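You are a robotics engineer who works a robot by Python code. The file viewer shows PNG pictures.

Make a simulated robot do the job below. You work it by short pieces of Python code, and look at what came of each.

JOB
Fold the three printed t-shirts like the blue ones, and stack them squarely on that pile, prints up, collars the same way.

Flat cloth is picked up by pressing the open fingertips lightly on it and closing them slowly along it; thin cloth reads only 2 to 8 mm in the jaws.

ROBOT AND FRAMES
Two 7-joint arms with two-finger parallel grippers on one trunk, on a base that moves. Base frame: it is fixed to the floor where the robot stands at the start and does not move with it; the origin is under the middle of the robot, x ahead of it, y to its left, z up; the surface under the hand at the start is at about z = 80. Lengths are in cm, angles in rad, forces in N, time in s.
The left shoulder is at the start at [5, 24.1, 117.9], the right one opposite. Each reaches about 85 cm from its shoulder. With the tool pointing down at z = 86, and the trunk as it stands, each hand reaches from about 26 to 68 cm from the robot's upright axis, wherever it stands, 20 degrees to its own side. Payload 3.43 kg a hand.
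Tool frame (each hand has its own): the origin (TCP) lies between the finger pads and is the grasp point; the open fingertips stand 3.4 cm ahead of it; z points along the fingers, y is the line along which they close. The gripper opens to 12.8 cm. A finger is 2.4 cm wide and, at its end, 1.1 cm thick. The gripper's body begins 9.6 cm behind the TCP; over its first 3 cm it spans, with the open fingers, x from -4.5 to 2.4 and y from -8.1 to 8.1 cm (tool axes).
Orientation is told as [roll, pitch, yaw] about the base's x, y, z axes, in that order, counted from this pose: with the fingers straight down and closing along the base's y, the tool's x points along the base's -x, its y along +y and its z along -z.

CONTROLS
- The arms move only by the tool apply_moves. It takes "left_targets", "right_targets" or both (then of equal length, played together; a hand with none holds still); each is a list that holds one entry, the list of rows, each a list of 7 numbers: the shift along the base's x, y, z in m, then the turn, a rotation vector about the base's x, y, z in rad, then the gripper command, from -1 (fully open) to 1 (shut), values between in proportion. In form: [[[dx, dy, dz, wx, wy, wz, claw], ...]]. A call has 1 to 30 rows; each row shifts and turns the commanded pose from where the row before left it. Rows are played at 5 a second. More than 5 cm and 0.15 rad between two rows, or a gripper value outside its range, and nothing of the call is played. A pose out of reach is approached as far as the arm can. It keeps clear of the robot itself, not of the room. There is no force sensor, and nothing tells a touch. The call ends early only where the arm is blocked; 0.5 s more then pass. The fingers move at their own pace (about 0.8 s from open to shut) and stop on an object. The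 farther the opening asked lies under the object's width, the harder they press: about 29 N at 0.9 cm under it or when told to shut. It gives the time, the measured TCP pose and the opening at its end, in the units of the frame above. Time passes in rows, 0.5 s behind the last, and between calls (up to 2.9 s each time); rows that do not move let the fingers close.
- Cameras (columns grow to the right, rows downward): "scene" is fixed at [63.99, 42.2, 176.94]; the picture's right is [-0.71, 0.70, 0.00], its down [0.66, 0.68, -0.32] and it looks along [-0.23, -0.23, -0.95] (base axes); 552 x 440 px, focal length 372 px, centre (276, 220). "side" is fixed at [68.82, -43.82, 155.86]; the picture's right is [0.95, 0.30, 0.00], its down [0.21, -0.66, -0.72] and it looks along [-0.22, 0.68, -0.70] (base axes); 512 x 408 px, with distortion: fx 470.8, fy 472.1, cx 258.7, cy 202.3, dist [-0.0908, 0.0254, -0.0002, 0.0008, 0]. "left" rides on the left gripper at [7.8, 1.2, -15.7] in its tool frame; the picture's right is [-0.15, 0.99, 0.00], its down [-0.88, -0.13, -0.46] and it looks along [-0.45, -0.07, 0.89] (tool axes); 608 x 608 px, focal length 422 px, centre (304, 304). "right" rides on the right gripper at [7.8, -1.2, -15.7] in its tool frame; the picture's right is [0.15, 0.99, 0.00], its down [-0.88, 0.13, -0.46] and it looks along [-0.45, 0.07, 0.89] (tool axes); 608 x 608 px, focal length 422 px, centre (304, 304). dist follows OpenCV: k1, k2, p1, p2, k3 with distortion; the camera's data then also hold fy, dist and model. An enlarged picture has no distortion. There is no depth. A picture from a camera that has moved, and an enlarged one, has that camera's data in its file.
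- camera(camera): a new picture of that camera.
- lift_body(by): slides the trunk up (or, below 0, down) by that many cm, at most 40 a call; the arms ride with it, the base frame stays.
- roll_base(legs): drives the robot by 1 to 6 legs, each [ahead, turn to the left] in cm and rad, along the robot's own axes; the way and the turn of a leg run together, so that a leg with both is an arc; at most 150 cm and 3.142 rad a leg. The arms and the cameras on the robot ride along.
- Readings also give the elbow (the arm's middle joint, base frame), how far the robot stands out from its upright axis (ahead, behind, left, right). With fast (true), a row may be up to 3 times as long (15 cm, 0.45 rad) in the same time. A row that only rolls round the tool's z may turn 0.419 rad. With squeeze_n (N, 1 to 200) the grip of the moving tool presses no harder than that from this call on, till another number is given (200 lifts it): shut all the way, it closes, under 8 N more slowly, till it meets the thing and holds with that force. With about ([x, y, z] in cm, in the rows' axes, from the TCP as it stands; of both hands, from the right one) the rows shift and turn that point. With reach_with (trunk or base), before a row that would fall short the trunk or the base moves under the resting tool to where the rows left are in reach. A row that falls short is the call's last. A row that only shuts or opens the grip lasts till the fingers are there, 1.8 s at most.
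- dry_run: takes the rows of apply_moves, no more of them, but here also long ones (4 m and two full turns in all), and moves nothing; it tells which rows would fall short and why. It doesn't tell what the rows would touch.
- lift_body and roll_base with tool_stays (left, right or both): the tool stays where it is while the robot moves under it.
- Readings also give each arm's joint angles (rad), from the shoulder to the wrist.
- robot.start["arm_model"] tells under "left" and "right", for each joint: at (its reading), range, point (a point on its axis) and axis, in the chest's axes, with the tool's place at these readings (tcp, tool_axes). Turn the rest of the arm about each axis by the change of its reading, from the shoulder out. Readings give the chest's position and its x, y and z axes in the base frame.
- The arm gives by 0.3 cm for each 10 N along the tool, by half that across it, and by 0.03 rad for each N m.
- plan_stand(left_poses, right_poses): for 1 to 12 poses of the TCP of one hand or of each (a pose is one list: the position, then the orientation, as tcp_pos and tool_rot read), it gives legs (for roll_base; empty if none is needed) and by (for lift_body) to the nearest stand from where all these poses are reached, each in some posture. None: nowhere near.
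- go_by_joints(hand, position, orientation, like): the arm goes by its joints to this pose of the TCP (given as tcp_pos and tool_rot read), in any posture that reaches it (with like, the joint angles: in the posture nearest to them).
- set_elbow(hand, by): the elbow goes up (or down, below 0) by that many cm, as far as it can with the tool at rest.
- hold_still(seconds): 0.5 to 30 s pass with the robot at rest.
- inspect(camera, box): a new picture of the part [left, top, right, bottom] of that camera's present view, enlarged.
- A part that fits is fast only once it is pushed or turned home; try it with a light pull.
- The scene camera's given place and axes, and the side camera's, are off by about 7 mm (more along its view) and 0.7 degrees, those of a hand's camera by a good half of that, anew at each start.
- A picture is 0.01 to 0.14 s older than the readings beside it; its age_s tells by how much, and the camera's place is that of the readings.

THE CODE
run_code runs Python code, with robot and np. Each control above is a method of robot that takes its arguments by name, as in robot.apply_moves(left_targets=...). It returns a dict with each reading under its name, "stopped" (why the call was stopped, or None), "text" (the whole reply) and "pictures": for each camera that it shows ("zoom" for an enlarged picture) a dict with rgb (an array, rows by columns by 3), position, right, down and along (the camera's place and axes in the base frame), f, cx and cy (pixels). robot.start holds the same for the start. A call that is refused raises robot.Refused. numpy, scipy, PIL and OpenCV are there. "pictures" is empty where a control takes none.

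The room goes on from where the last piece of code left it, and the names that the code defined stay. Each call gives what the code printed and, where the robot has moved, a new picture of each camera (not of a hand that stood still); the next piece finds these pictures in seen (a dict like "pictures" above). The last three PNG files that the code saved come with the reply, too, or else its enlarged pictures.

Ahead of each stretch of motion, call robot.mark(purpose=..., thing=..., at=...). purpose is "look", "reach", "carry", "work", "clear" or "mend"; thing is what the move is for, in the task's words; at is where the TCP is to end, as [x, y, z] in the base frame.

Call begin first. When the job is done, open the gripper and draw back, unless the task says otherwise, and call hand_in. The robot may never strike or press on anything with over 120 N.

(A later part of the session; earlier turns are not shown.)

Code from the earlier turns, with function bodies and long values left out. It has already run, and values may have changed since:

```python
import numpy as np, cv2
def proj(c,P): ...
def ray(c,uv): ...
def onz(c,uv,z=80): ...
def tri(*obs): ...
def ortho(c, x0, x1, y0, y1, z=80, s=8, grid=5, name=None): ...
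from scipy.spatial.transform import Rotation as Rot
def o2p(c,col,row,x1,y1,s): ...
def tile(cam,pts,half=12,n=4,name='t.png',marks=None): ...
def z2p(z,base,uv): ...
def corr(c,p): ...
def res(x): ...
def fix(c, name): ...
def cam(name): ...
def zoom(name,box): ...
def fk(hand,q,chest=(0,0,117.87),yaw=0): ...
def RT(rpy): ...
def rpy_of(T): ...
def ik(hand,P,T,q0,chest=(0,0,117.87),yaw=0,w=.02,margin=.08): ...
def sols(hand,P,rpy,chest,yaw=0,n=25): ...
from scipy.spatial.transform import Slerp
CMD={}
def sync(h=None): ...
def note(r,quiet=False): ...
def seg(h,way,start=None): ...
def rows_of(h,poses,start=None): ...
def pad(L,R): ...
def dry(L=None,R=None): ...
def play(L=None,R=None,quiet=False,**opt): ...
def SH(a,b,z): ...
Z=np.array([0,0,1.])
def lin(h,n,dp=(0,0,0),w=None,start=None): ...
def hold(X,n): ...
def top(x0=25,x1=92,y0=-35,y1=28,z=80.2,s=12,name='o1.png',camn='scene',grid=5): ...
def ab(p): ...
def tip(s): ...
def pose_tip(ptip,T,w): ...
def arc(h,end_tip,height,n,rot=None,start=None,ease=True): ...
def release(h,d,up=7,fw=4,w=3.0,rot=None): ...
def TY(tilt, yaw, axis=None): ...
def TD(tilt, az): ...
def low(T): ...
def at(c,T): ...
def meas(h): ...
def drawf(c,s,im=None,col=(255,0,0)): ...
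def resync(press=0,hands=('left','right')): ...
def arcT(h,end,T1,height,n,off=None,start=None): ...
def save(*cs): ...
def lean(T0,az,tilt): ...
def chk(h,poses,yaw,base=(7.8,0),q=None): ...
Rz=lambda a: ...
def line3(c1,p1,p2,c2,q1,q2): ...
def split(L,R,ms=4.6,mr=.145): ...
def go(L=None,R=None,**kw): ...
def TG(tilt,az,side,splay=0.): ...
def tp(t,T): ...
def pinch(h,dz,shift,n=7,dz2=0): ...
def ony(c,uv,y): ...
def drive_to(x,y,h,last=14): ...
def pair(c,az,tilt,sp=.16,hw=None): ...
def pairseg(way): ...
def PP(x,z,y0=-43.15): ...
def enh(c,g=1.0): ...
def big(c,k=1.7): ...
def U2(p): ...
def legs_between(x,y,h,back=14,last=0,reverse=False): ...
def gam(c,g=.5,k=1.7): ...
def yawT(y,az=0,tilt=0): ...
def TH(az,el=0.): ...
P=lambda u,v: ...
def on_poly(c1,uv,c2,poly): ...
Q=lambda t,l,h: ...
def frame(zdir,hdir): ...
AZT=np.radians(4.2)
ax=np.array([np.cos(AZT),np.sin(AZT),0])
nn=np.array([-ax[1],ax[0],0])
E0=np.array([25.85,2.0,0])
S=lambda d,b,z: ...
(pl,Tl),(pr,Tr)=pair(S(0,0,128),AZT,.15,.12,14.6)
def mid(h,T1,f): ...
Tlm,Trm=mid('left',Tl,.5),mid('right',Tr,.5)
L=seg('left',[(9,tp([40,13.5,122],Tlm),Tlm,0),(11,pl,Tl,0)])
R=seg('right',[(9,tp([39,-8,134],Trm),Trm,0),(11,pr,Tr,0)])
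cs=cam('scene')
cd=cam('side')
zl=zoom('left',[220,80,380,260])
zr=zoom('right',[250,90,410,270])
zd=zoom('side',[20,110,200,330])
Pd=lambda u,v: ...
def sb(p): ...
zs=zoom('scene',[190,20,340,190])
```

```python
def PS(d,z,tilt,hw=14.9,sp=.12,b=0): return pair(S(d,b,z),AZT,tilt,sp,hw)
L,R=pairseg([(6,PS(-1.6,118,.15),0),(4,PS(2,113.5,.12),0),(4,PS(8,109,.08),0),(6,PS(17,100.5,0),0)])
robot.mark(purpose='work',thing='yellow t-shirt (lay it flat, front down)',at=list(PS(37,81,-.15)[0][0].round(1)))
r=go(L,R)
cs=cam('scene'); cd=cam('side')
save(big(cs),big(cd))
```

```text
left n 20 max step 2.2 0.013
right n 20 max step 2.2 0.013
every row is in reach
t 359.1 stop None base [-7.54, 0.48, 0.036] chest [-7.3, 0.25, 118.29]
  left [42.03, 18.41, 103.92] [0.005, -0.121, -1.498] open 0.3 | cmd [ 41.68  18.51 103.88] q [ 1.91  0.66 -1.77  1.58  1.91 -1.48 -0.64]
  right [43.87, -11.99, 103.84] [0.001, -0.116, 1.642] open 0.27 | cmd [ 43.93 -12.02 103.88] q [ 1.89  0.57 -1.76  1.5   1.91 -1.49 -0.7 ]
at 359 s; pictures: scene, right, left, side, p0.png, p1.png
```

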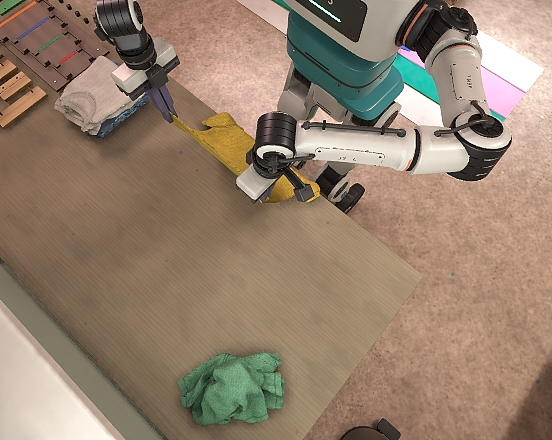

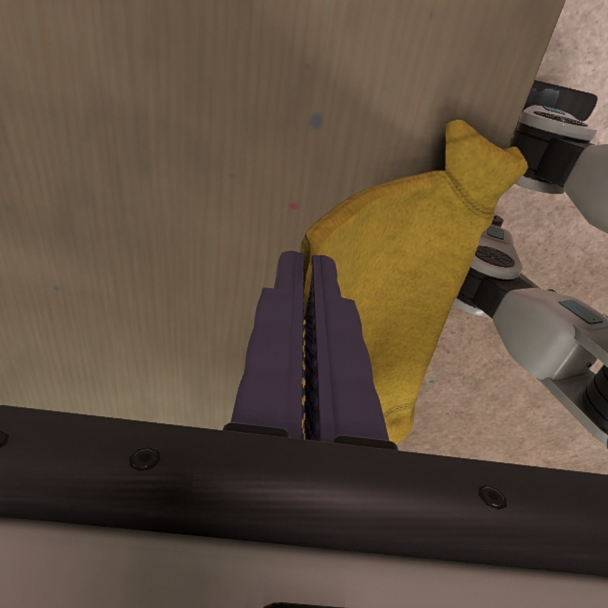

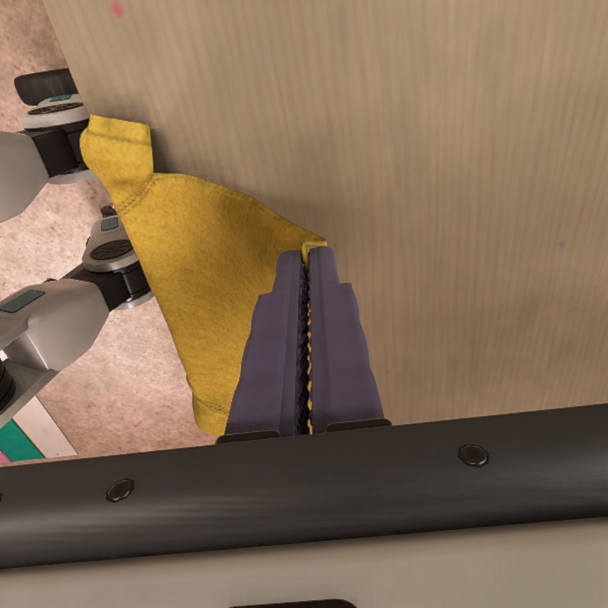

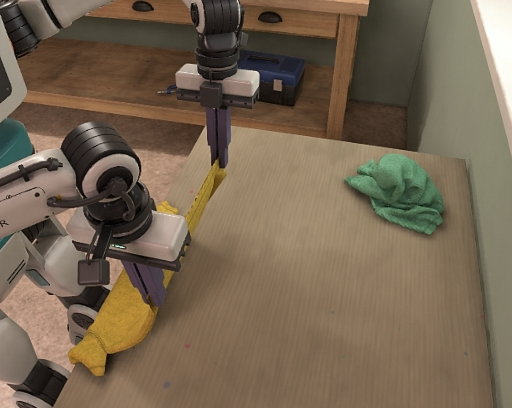

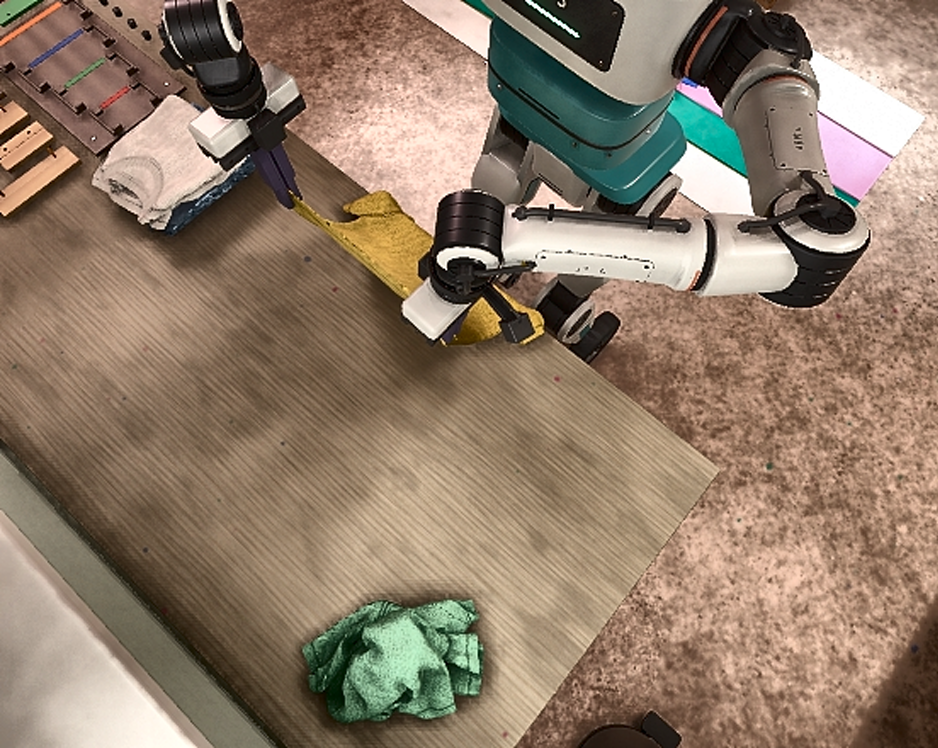

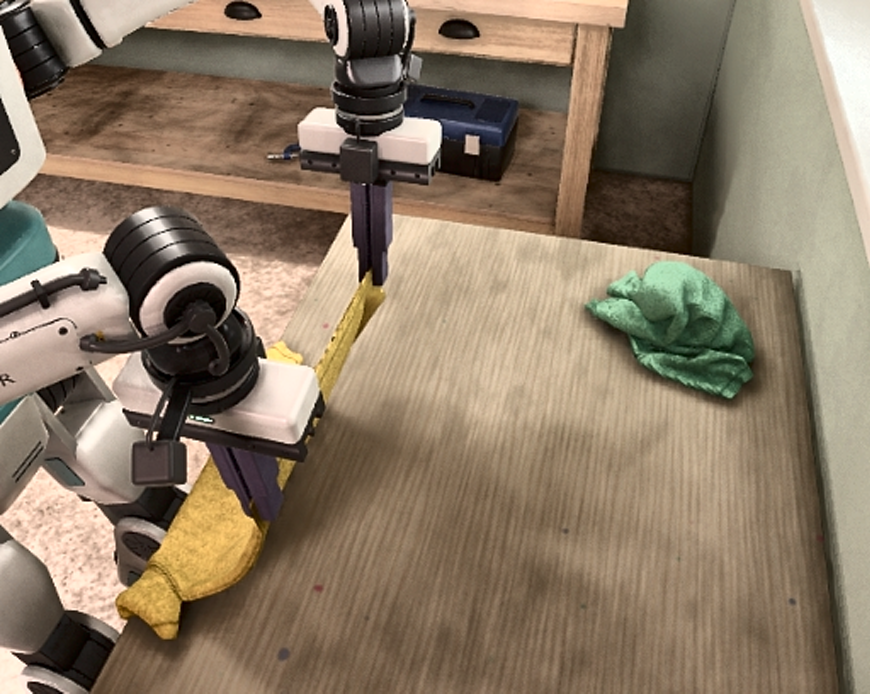

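```python
r=robot.roll_base(legs=[[15.2,0]],tool_stays='both'); note(r)
resync(); CMD['left']['w']=0; CMD['right']['w']=0
L,R=pairseg([(8,PS(27,90.5,-.08),0),(6,PS(34,84,-.15),0)])
r=go(L,R)
cs=cam('scene'); cd=cam('side')
save(big(cs),big(cd))
```

```text
t 363.0 stop None base [8.37, 0.69, 0.031] chest [7.94, 0.73, 117.97]
  left [42.09, 18.44, 104.02] [0.005, -0.121, -1.498] open 0.3 | cmd [ 41.68  18.51 103.88] q [ 2.05  0.91 -1.76  2.2   1.94 -1.44 -0.27]
  right [44.0, -12.07, 103.76] [0.001, -0.116, 1.64] open 0.27 | cmd [ 43.93 -12.02 103.88] q [ 2.    0.8  -1.73  2.13  1.94 -1.43 -0.31]
left n 14 max step 1.85 0.012
right n 14 max step 1.85 0.012
every row is in reach
t 366.4 stop None base [8.36, 0.69, 0.031] chest [7.98, 0.73, 117.87]
  left [59.02, 19.66, 87.39] [-0.157, -0.12, -1.481] open 0.3 | cmd [59.14 19.79 87.34] q [ 1.62  0.54 -1.89  1.31  1.89 -1.32 -0.83]
  right [61.31, -10.66, 87.4] [0.148, -0.121, 1.629] open 0.27 | cmd [ 61.38 -10.74  87.34] q [ 1.58  0.4  -1.85  1.18  1.88 -1.36 -0.88]
at 367 s; pictures: scene, right, left, side, p0.png, p1.png
```

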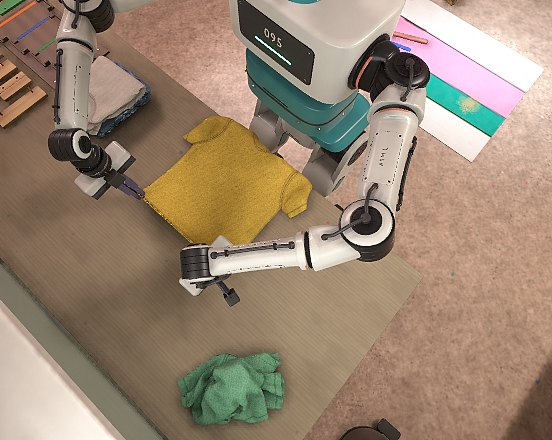

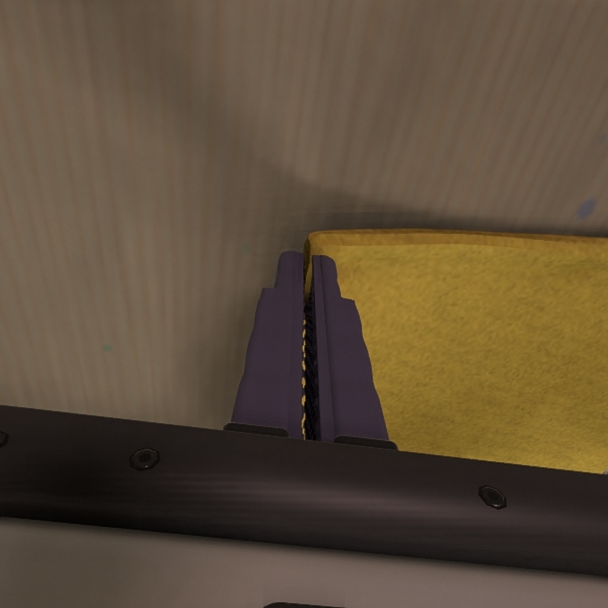

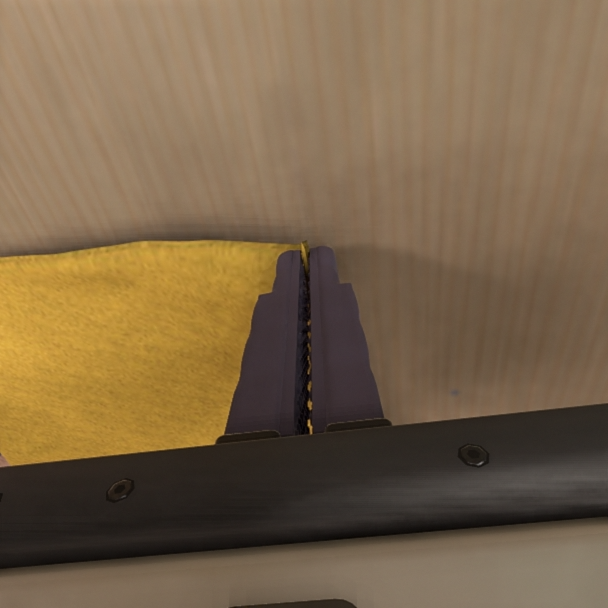

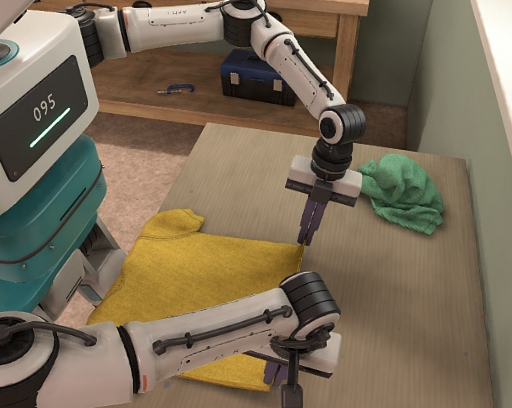

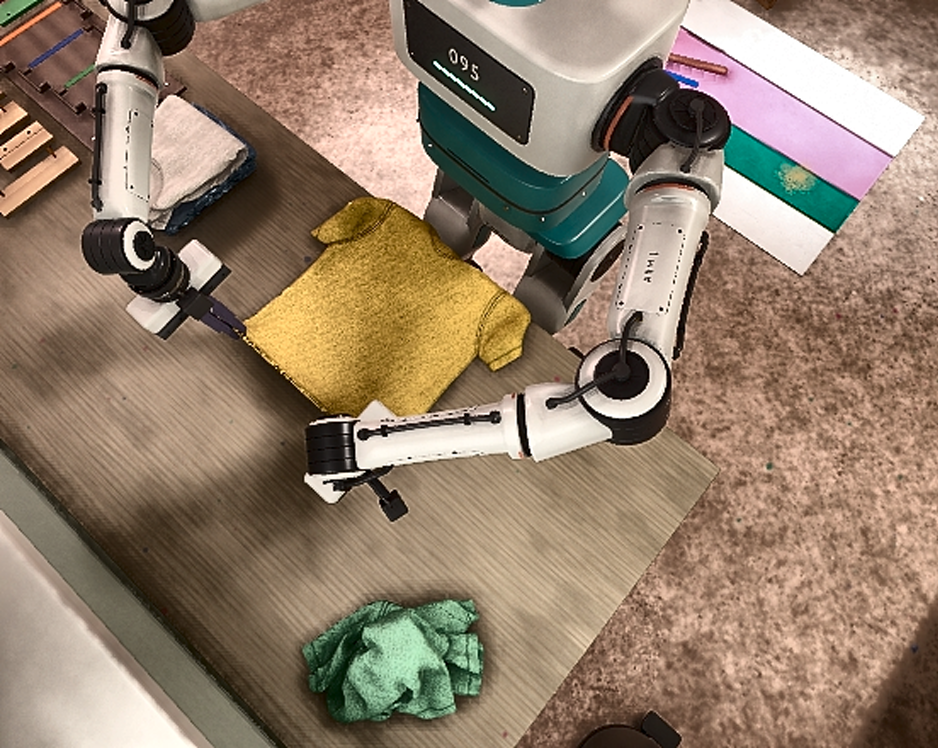

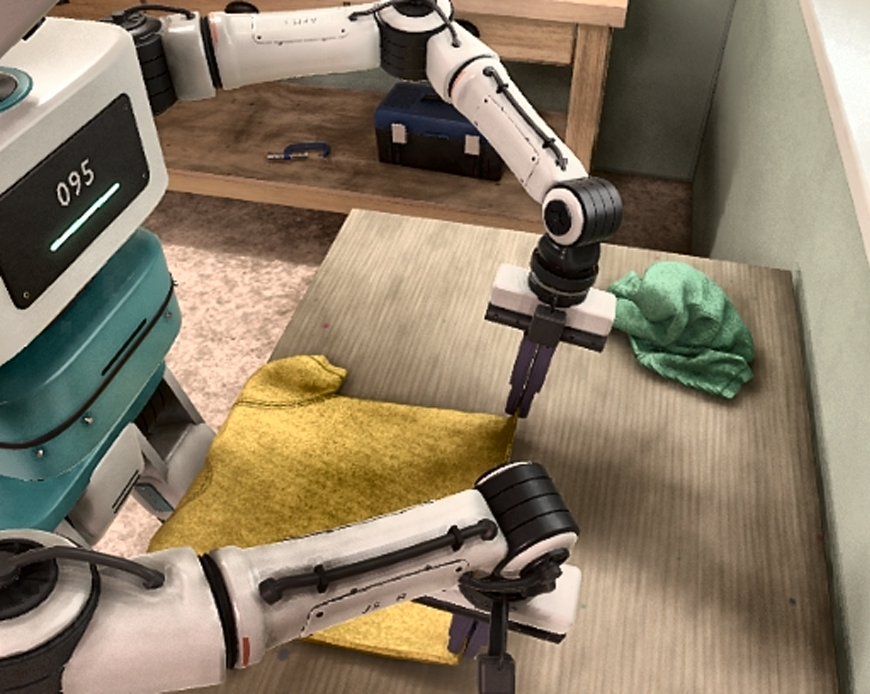

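```python
top(12,72,-30,32,80.6,14,'o1.png')
zs=zoom('scene',[170,100,330,230]); save(gam(zs,.9,1.7))
```

```text
at 367 s; pictures: o1.png, p0.png
```

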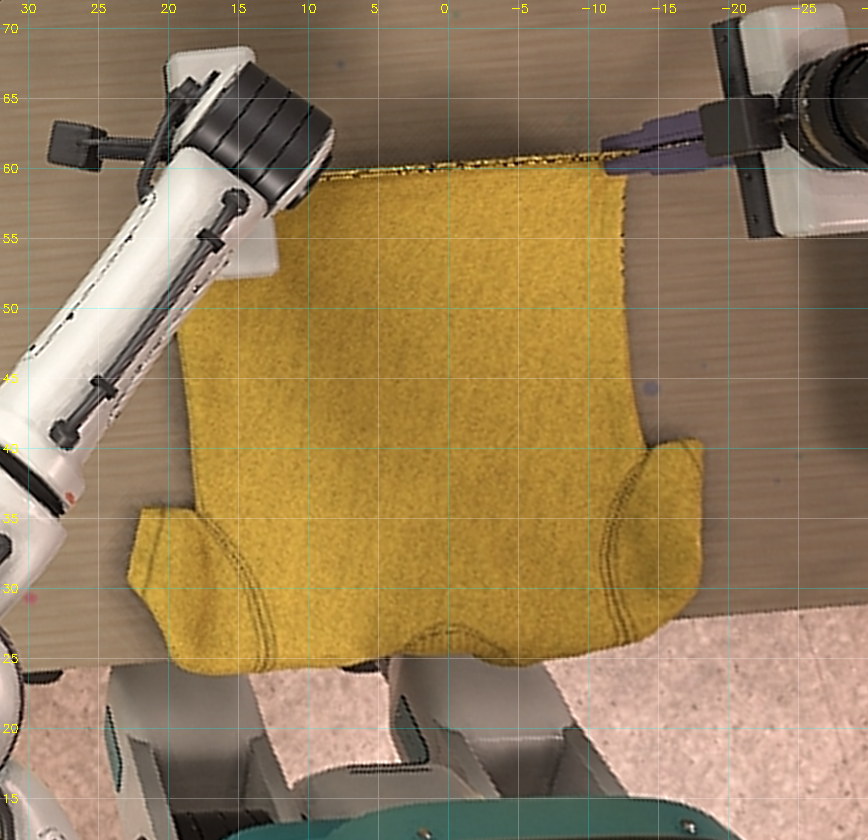

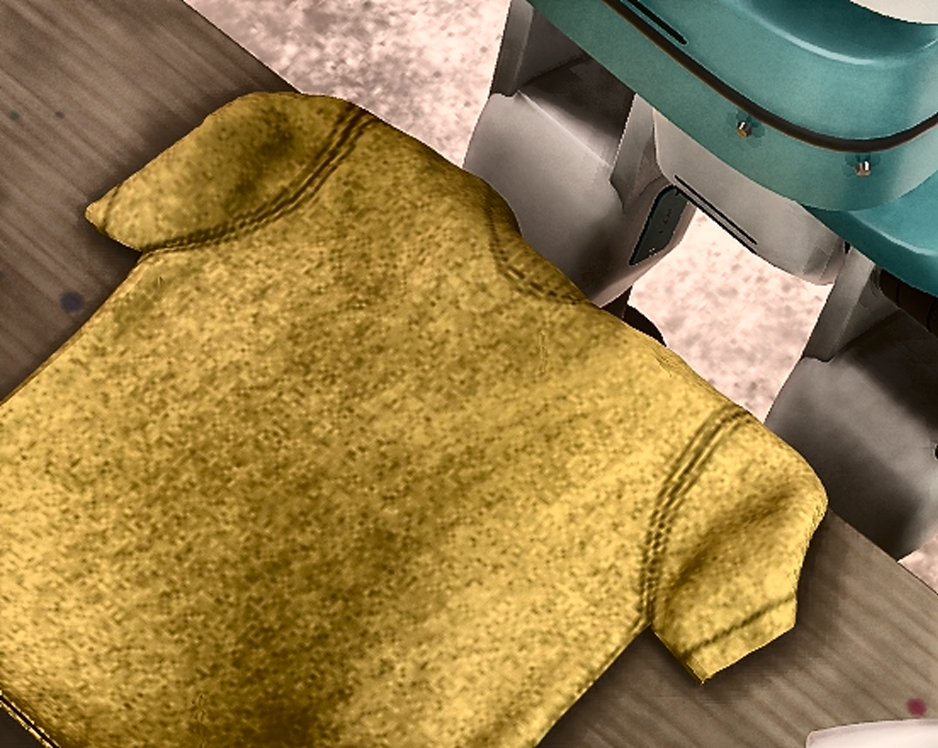

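```python
def ond(c,uv,d):
    o=np.array(c['position'],float); p=onz(c,uv,90); v=p-o
    t=(d-(o-E0)@ax)/(v@ax); return o+t*v
for uv in [(400,400),(355,535),(430,340),(445,285),(385,440)]:
    print(uv,[sb(ond(zd,Pd(*uv),d)).tolist() for d in(-2,0)])
z1=zoom('side',[60,240,160,340]); z2=zoom('scene',[235,125,295,175])
save(gam(z1,.8,1.7),gam(z2,.9,1.7))
```

```text
(400, 400) [[-2.0, 5.4, 85.8], [-0.0, 2.8, 89.1]]
(355, 535) [[-2.0, -2.6, 82.0], [0.0, -4.8, 85.5]]
(430, 340) [[-2.0, 10.1, 86.5], [0.0, 7.3, 89.8]]
(445, 285) [[-2.0, 13.3, 88.5], [0.0, 10.4, 91.7]]
(385, 440) [[-2.0, 2.8, 84.8], [-0.0, 0.3, 88.2]]
at 367 s; pictures: p0.png, p1.png
```

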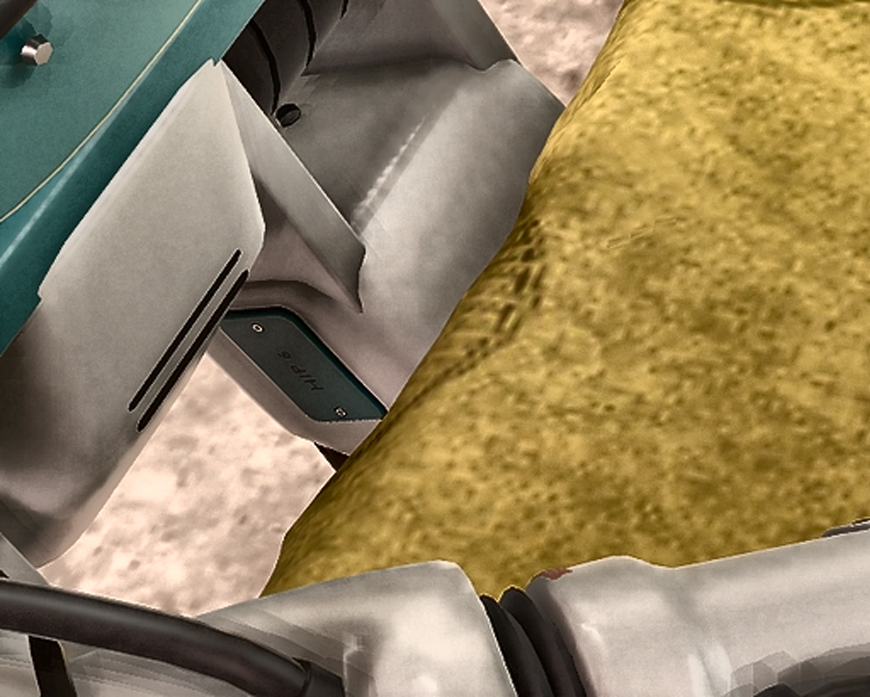

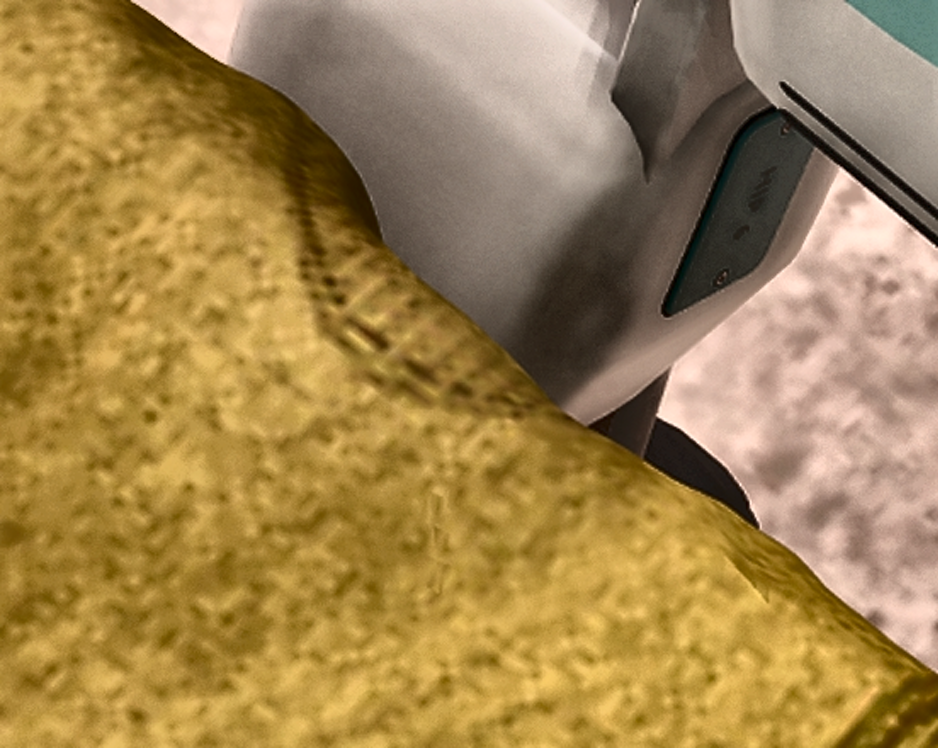

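```python
resync(); CMD['left']['w']=0; CMD['right']['w']=0
L,R=pairseg([(5,PS(37.3,80.9,-.2),0),(3,PS(37.6,80.9,-.2),2.6),(4,PS(41,81.6,-.12),3.0),(3,PS(41,86,0),3.0)])
print(dry(*split(L,R)))
# poses for the two-handed side fold
def TY(side,roll=0.,tilt=0.,yaw=180):
    """jaws across the shirt; roll>0: fingers point towards the shirt's middle from that side"""
    return Rz(AZT)@Rot.from_euler('y',-tilt).as_matrix()@Rot.from_euler('x',-side*roll).as_matrix()@RT([0,0,np.radians(yaw)])
def TYY(y): return RT([0,0,np.radians(y)+AZT])
L2=seg('left',[(6,tp(S(38,18,89),TYY(-135)),TYY(-135),3.2),(6,tp(S(35.5,16,87),TY(1,.1)),TY(1,.1),3.2)],start=L[-1])
R2=seg('right',[(6,tp(S(26,-8,91),TYY(135)),TYY(135),3.2),(6,tp(S(13,5,90),TY(1,.05)),TY(1,.05),3.2),(5,tp(S(9,19.5,86),TY(1,.1)),TY(1,.1),3.2)],start=R[-1])
print(dry(*split(L+L2,R+R2)))
```

```text
left n 15 max step 1.99 0.04
right n 15 max step 1.99 0.04
every row is in reach
True
left n 32 max step 1.99 0.132
right n 32 max step 3.41 0.132
right hand would fall short: row 28, 29, 30 (row 28: the arm would meet the robot's body; short by 0.8 cm and 0.0 rad; no clear posture reaches the last pose from here; it does with the tool turned by [0.524, 0.035, 0.0] rad about the base axes; with reach_with the robot looks for a place from which the rows are in reach)
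False
at 367 s; pictures: scene, side
```

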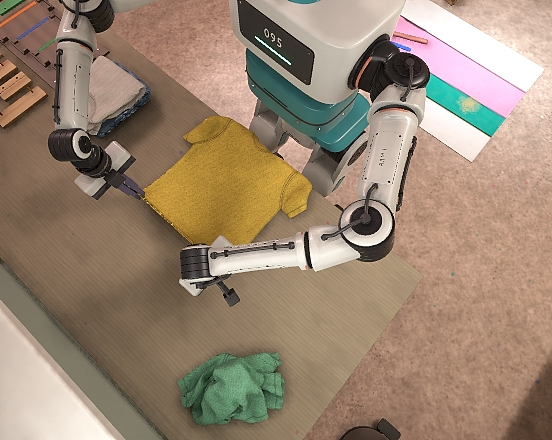

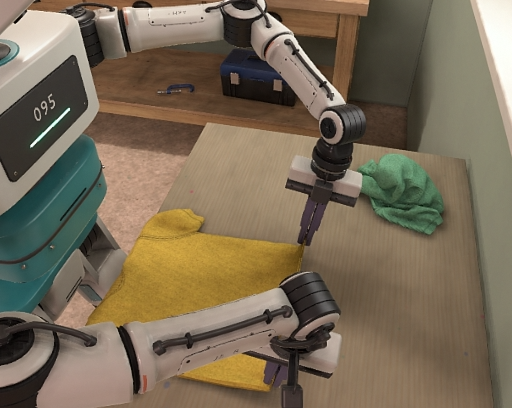

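```python
def quick(h,start,way):
    X=seg(h,way,start=start)
    s=CMD[h]; rows=[]
    prev=s
    for x in [start]+X:
        rows.append(list((x['p']-prev['p'])/100)+list(Rot.from_matrix(x['T']@prev['T'].T).as_rotvec())+[1]); prev=x
    r=robot.dry_run(**{h+'_targets':[rows]})
    return r['text'][:230]
for d,b,tl,ro in [(9,19.3,-.25,0),(12,19.3,0,0),(12,19.3,-.2,0),(14,19,0,0),(14,19,-.15,0),(12,19.3,-.1,-.1),(10,19.3,-.4,0)]:
    T=TY(1,ro,tl)
    print(d,b,tl,ro,quick('right',R[-1],[(2,tp(S(26,-8,91),TYY(135)),TYY(135),3.2),(2,tp(S(d+4,5,90),T),T,3.2),(2,tp(S(d,b,86),T),T,3.2),(1,tp(S(d,b,80.2),T),T,3.2)]))
```

```text
9 19.3 -0.25 0 right hand would fall short: row 7, 8 (row 7: the arm would meet the robot's body; short by 4.4 cm and 0.0 rad; no clear posture reaches the last pose from here; it does with the tool turned by [0.244, 0.017, -0.07] rad about the 
12 19.3 0 0 right hand would fall short: row 7, 8 (row 7: the arm would meet the robot's body; short by 4.8 cm and 0.0 rad; no clear posture reaches the last pose from here; it does with the tool turned by [0.262, 0.017, 0.0] rad about the ba
12 19.3 -0.2 0 right hand would fall short: row 7, 8 (row 7: the arm would meet the robot's body; short by 4.5 cm and 0.0 rad; no clear posture reaches the last pose from here; it does with the tool turned by [0.262, 0.017, -0.052] rad about the
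14 19 0 0 right hand would fall short: row 7, 8 (row 7: the arm would meet the robot's body; short by 4.3 cm and 0.0 rad; no clear posture reaches the last pose from here; it does with the tool turned by [0.262, 0.017, 0.0] rad about the ba
14 19 -0.15 0 right hand would fall short: row 7, 8 (row 7: the arm would meet the robot's body; short by 4.3 cm and 0.0 rad; no clear posture reaches the last pose from here; it does with the tool turned by [0.262, 0.017, -0.035] rad about the
12 19.3 -0.1 -0.1 right hand would fall short: row 7, 8 (row 7: the arm would meet the robot's body; short by 1.4 cm and 0.0 rad; no clear posture reaches the last pose from here; it does with the tool turned by [0.262, 0.017, -0.035] rad about the
10 19.3 -0.4 0 right hand would fall short: row 7, 8 (row 7: the arm would meet the robot's body; short by 4.9 cm and 0.0 rad; no clear posture reaches the last pose from here; it does with the tool turned by [0.244, 0.017, -0.105] rad about the
at 367 s; pictures: scene, side
```

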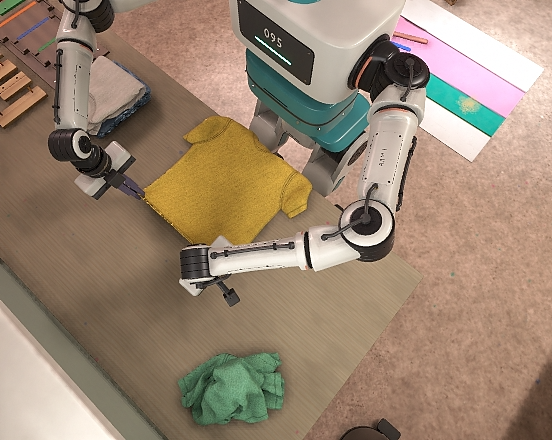

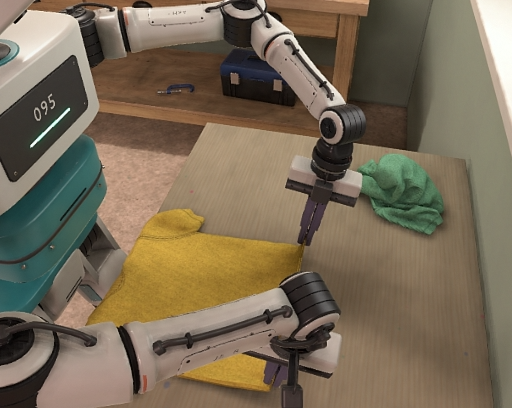

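```python
for dz in (0,8,15):
  for d,b,tl,ro in [(10,19.3,0,0),(10,19.3,0,-.15)]:
    T=TY(1,ro,tl)
    print('R',dz,d,b,tl,ro,quick('right',R[-1],[(2,tp(S(26,-8,91+dz),TYY(135)),TYY(135),3.2),(2,tp(S(d+4,5,90+dz),T),T,3.2),(2,tp(S(d,b,86+dz),T),T,3.2),(1,tp(S(d,b,80.2+dz),T),T,3.2)])[:120])
    T=TY(-1,ro,tl)
    print('L',dz,d,b,tl,ro,quick('left',L[-1],[(2,tp(S(26,8,91+dz),TYY(-135)),TYY(-135),3.2),(2,tp(S(d+4,-5,90+dz),T),T,3.2),(2,tp(S(d,-b,86+dz),T),T,3.2),(1,tp(S(d,-b,80.2+dz),T),T,3.2)])[:120])
```

```text
R 0 10 19.3 0 0 right hand would fall short: row 7, 8 (row 7: the arm would meet the robot's body; short by 5.0 cm and 0.0 rad; no clear
L 0 10 19.3 0 0 left hand would fall short: row 7, 8 (row 7: the arm would meet the robot's body; short by 1.9 cm and 0.0 rad; no clear 
R 0 10 19.3 0 -0.15 right hand would fall short: row 8 (row 8: the arm would meet the robot's body; short by 3.4 cm and 0.0 rad; the last po
L 0 10 19.3 0 -0.15 every row is in reach
R 8 10 19.3 0 0 right hand would fall short: row 7, 8 (row 7: the arm would meet the robot's body; short by 4.8 cm and 0.0 rad; no clear
L 8 10 19.3 0 0 left hand would fall short: row 7, 8 (row 7: the arm would meet the robot's body; short by 1.6 cm and 0.0 rad; no clear 
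R 8 10 19.3 0 -0.15 every row is in reach
L 8 10 19.3 0 -0.15 every row is in reach
R 15 10 19.3 0 0 right hand would fall short: row 7, 8 (row 7: the arm would meet the robot's body; short by 5.0 cm and 0.0 rad; no clear
L 15 10 19.3 0 0 left hand would fall short: row 7, 8 (row 7: the arm would meet the robot's body; short by 1.7 cm and 0.0 rad; no clear 
R 15 10 19.3 0 -0.15 right hand would fall short: row 7 (row 7: the arm would meet the robot's body; short by 0.4 cm and 0.0 rad; another pos
L 15 10 19.3 0 -0.15 every row is in reach
at 367 s; pictures: scene, side
```

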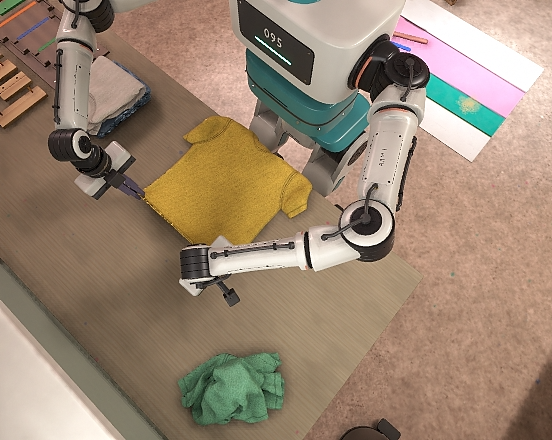

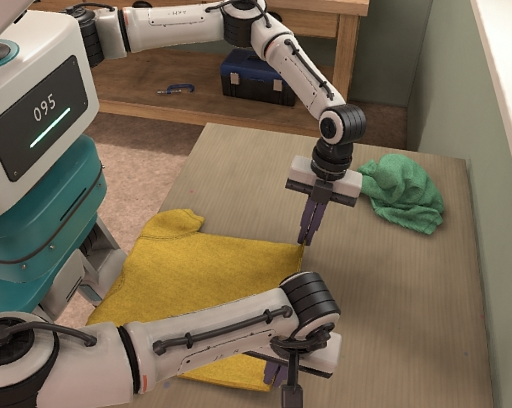

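```python
L2=seg('left',[(6,tp(S(28,8,90),TYY(-135)),TYY(-135),3.2),(7,tp(S(12,-10,89),TY(-1,-.13)),TY(-1,-.13),3.2)],start=L[-1])
R2=seg('right',[(6,tp(S(39,-17,89),TYY(135)),TYY(135),3.2),(7,tp(S(36,-17,89),TY(-1,.05)),TY(-1,.05),3.2)],start=R[-1])
r=go(L,R)
robot.mark(purpose='reach',thing='right side of the yellow t-shirt',at=list(S(36,-15.5,83.5).round(1)))
r=go(L2,R2)
top(12,72,-30,32,80.6,14,'o1.png')
cr=cam('right'); cl=cam('left'); save(big(cl),big(cr))
```

```text
left n 15 max step 1.99 0.04
right n 15 max step 1.99 0.04
every row is in reach
t 370.8 stop None base [8.36, 0.69, 0.031] chest [8.01, 0.81, 117.86]
  left [65.66, 20.47, 89.34] [0.003, -0.121, -1.5] open 2.99 | cmd [65.62 20.27 89.38] q [ 1.63  0.48 -1.87  1.15  1.83 -1.27 -0.91]
  right [67.95, -10.23, 89.3] [0.006, -0.123, 1.638] open 2.97 | cmd [ 67.86 -10.26  89.38] q [ 1.59  0.32 -1.82  0.98  1.83 -1.31 -0.98]
left n 13 max step 3.92 0.132
right n 13 max step 0.89 0.132
every row is in reach
t 374.2 stop None base [8.36, 0.69, 0.031] chest [7.76, 0.77, 117.95]
  left [38.51, -6.59, 92.31] [0.137, 0.002, -3.07] open 3.2 | cmd [38.52 -6.65 92.37] q [ 1.72  0.05 -1.77  1.91  1.61 -1.22 -1.25]
  right [62.98, -12.6, 92.39] [-0.05, 0.001, -3.071] open 3.21 | cmd [ 63.01 -12.49  92.4 ] q [ 1.68  0.48 -1.81  1.34  1.74 -1.38 -2.36]
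at 374 s; pictures: scene, right, left, side, o1.png, p0.png, p1.png
```

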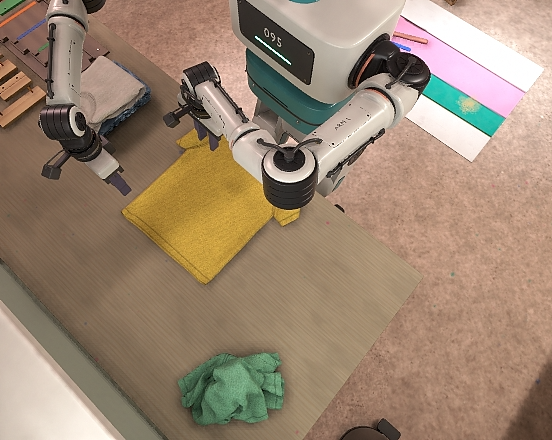

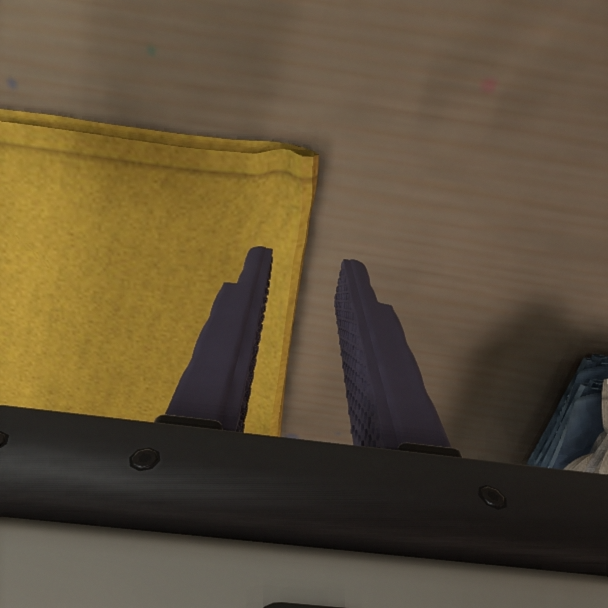

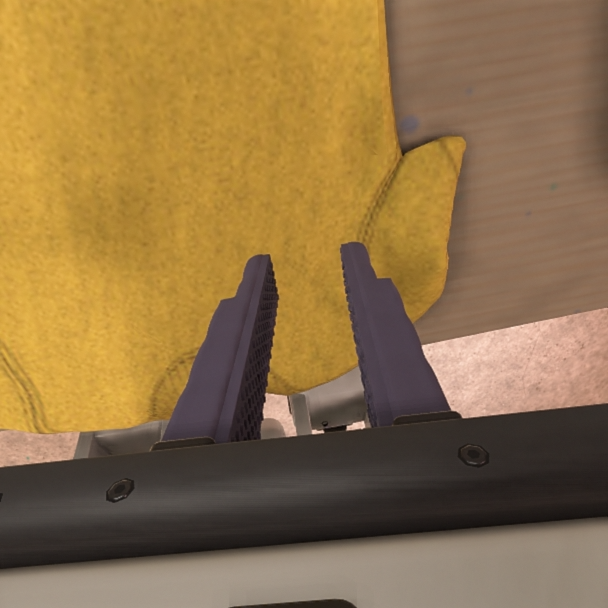

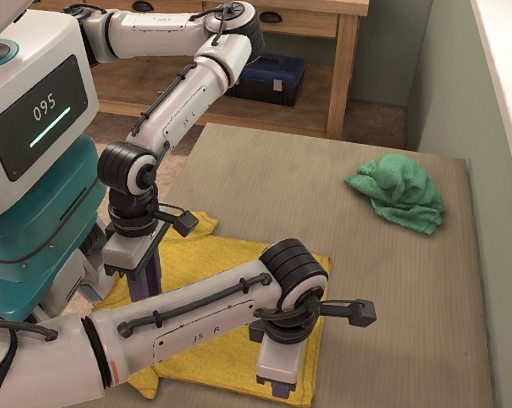

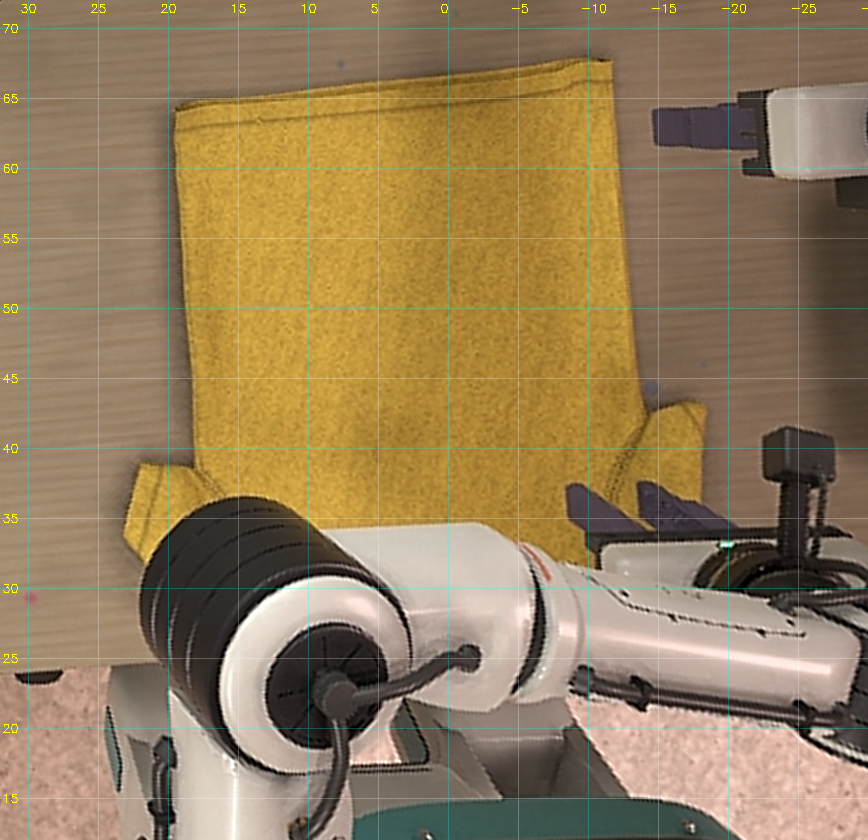

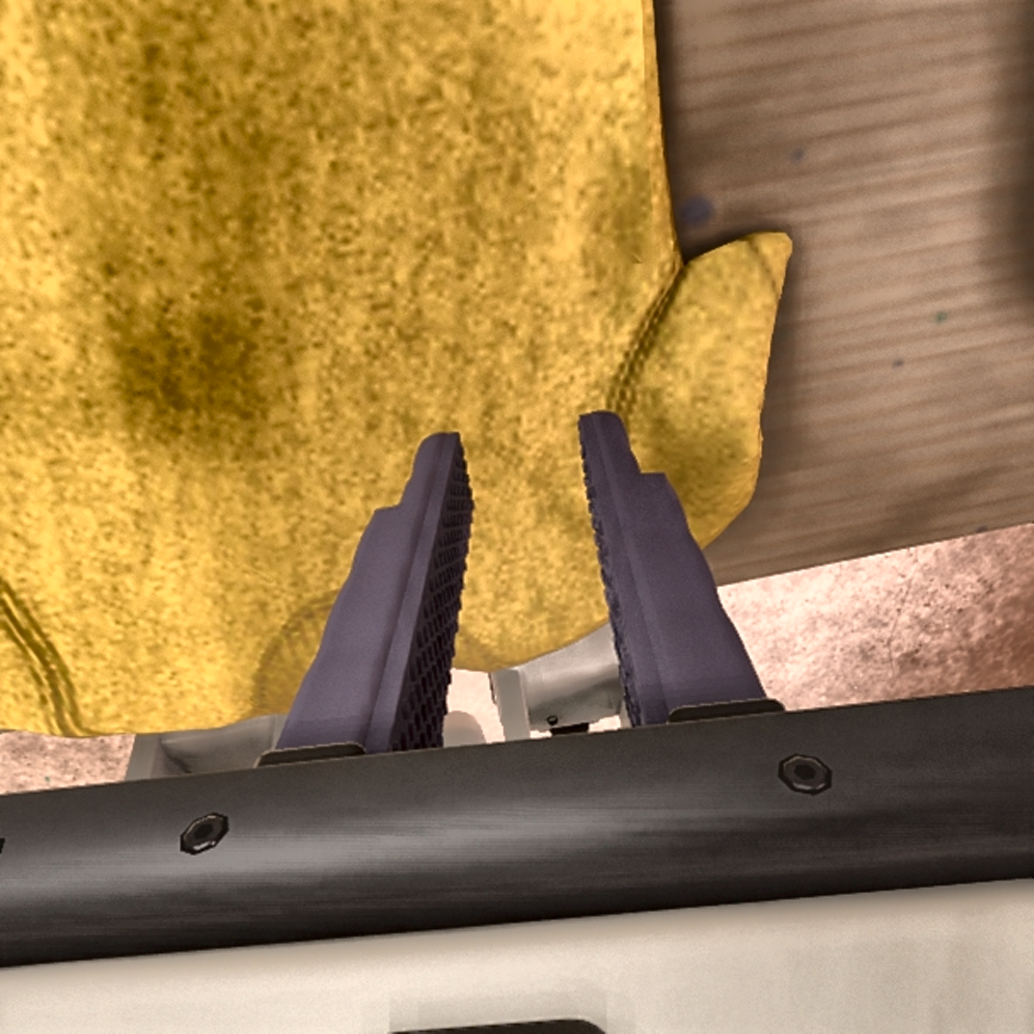

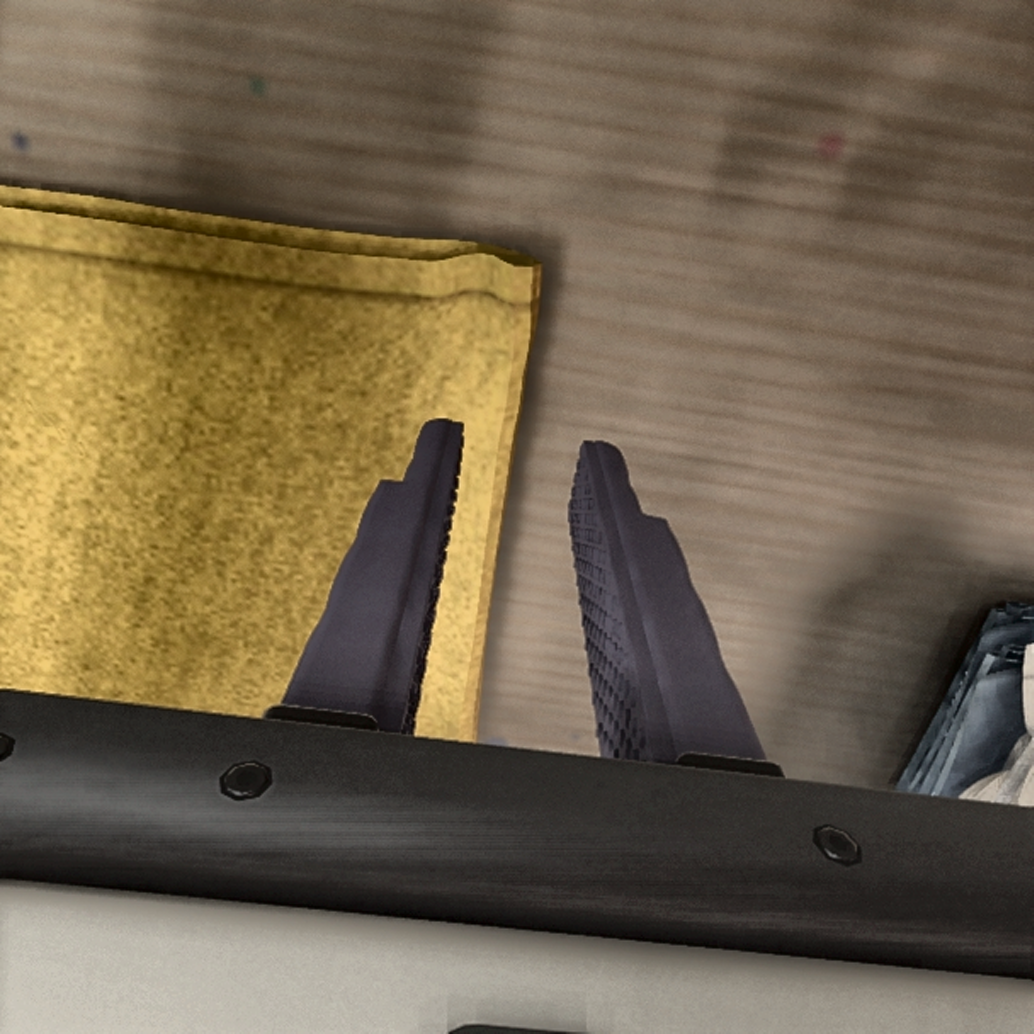

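```python
AS=np.radians(5.5); sx=np.array([np.cos(AS),np.sin(AS),0]); sn=np.array([-sx[1],sx[0],0]); H0=np.array([66.0,3.95,0])
W=lambda a,b,z: H0-a*sx+b*sn+Z*z
ab=lambda p: np.array([-(np.array(p)-H0)@sx,(np.array(p)-H0)@sn,p[2]]).round(1)
cs=cam('scene'); cd=cam('side')
for uv in [(541,265),(527,400),(500,560),(478,730)]: print('R',uv,ab(onz(cr,Pd(*uv),80.8)))
for uv in [(655,5),(682,262),(790,237),(772,330),(762,420),(755,490),(710,545),(500,668),(610,625),(75,730),(310,600)]: print('L',uv,ab(onz(cl,Pd(*uv),81.0)))
print(tri((cr,Pd(541,265)),(cs,(122,212))), tri((cl,Pd(790,237)),(cs,(176.5,142.5))))
print(ab([64.3,19.5,0]),ab([38.6,18.1,0]),ab([42.3,-14.1,0]),ab([33.5,23.2,0]))
z1=zoom('side',[110,340,200,408]); z2=zoom('left',[330,110,500,360]); z3=zoom('side',[250,350,330,408])
save(gam(z1,.8),gam(z2,.9,1.5),gam(z3,.8))
```

```text
R (541, 265) [ -0.1 -15.8  80.8]
R (527, 400) [  4.8 -16.   80.8]
R (500, 560) [ 12.1 -15.8  80.8]
R (478, 730) [ 21.8 -15.8  80.8]
L (655, 5) [ 17.3 -15.4  81. ]
L (682, 262) [ 25.1 -15.8  81. ]
L (790, 237) [ 25.  -19.9  81. ]
L (772, 330) [ 28.3 -19.2  81. ]
L (762, 420) [ 31.9 -18.7  81. ]
L (755, 490) [ 35.  -18.3  81. ]
L (710, 545) [ 37.2 -16.2  81. ]
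L (500, 668) [41.3 -6.  81. ]
L (610, 625) [ 40.3 -11.4  81. ]
L (75, 730) [39.5 12.6 81. ]
L (310, 600) [35.6  1.1 81. ]
(array([ 67.54, -11.76,  79.91]), [0.0, 0.0]) (array([ 42.56, -19.71,  77.98]), [0.08, 0.08])
[ 0.2 15.6  0. ] [25.9 16.7  0. ] [ 25.3 -15.7   0. ] [30.5 22.3  0. ]
at 374 s; pictures: p0.png, p1.png, p2.png
```

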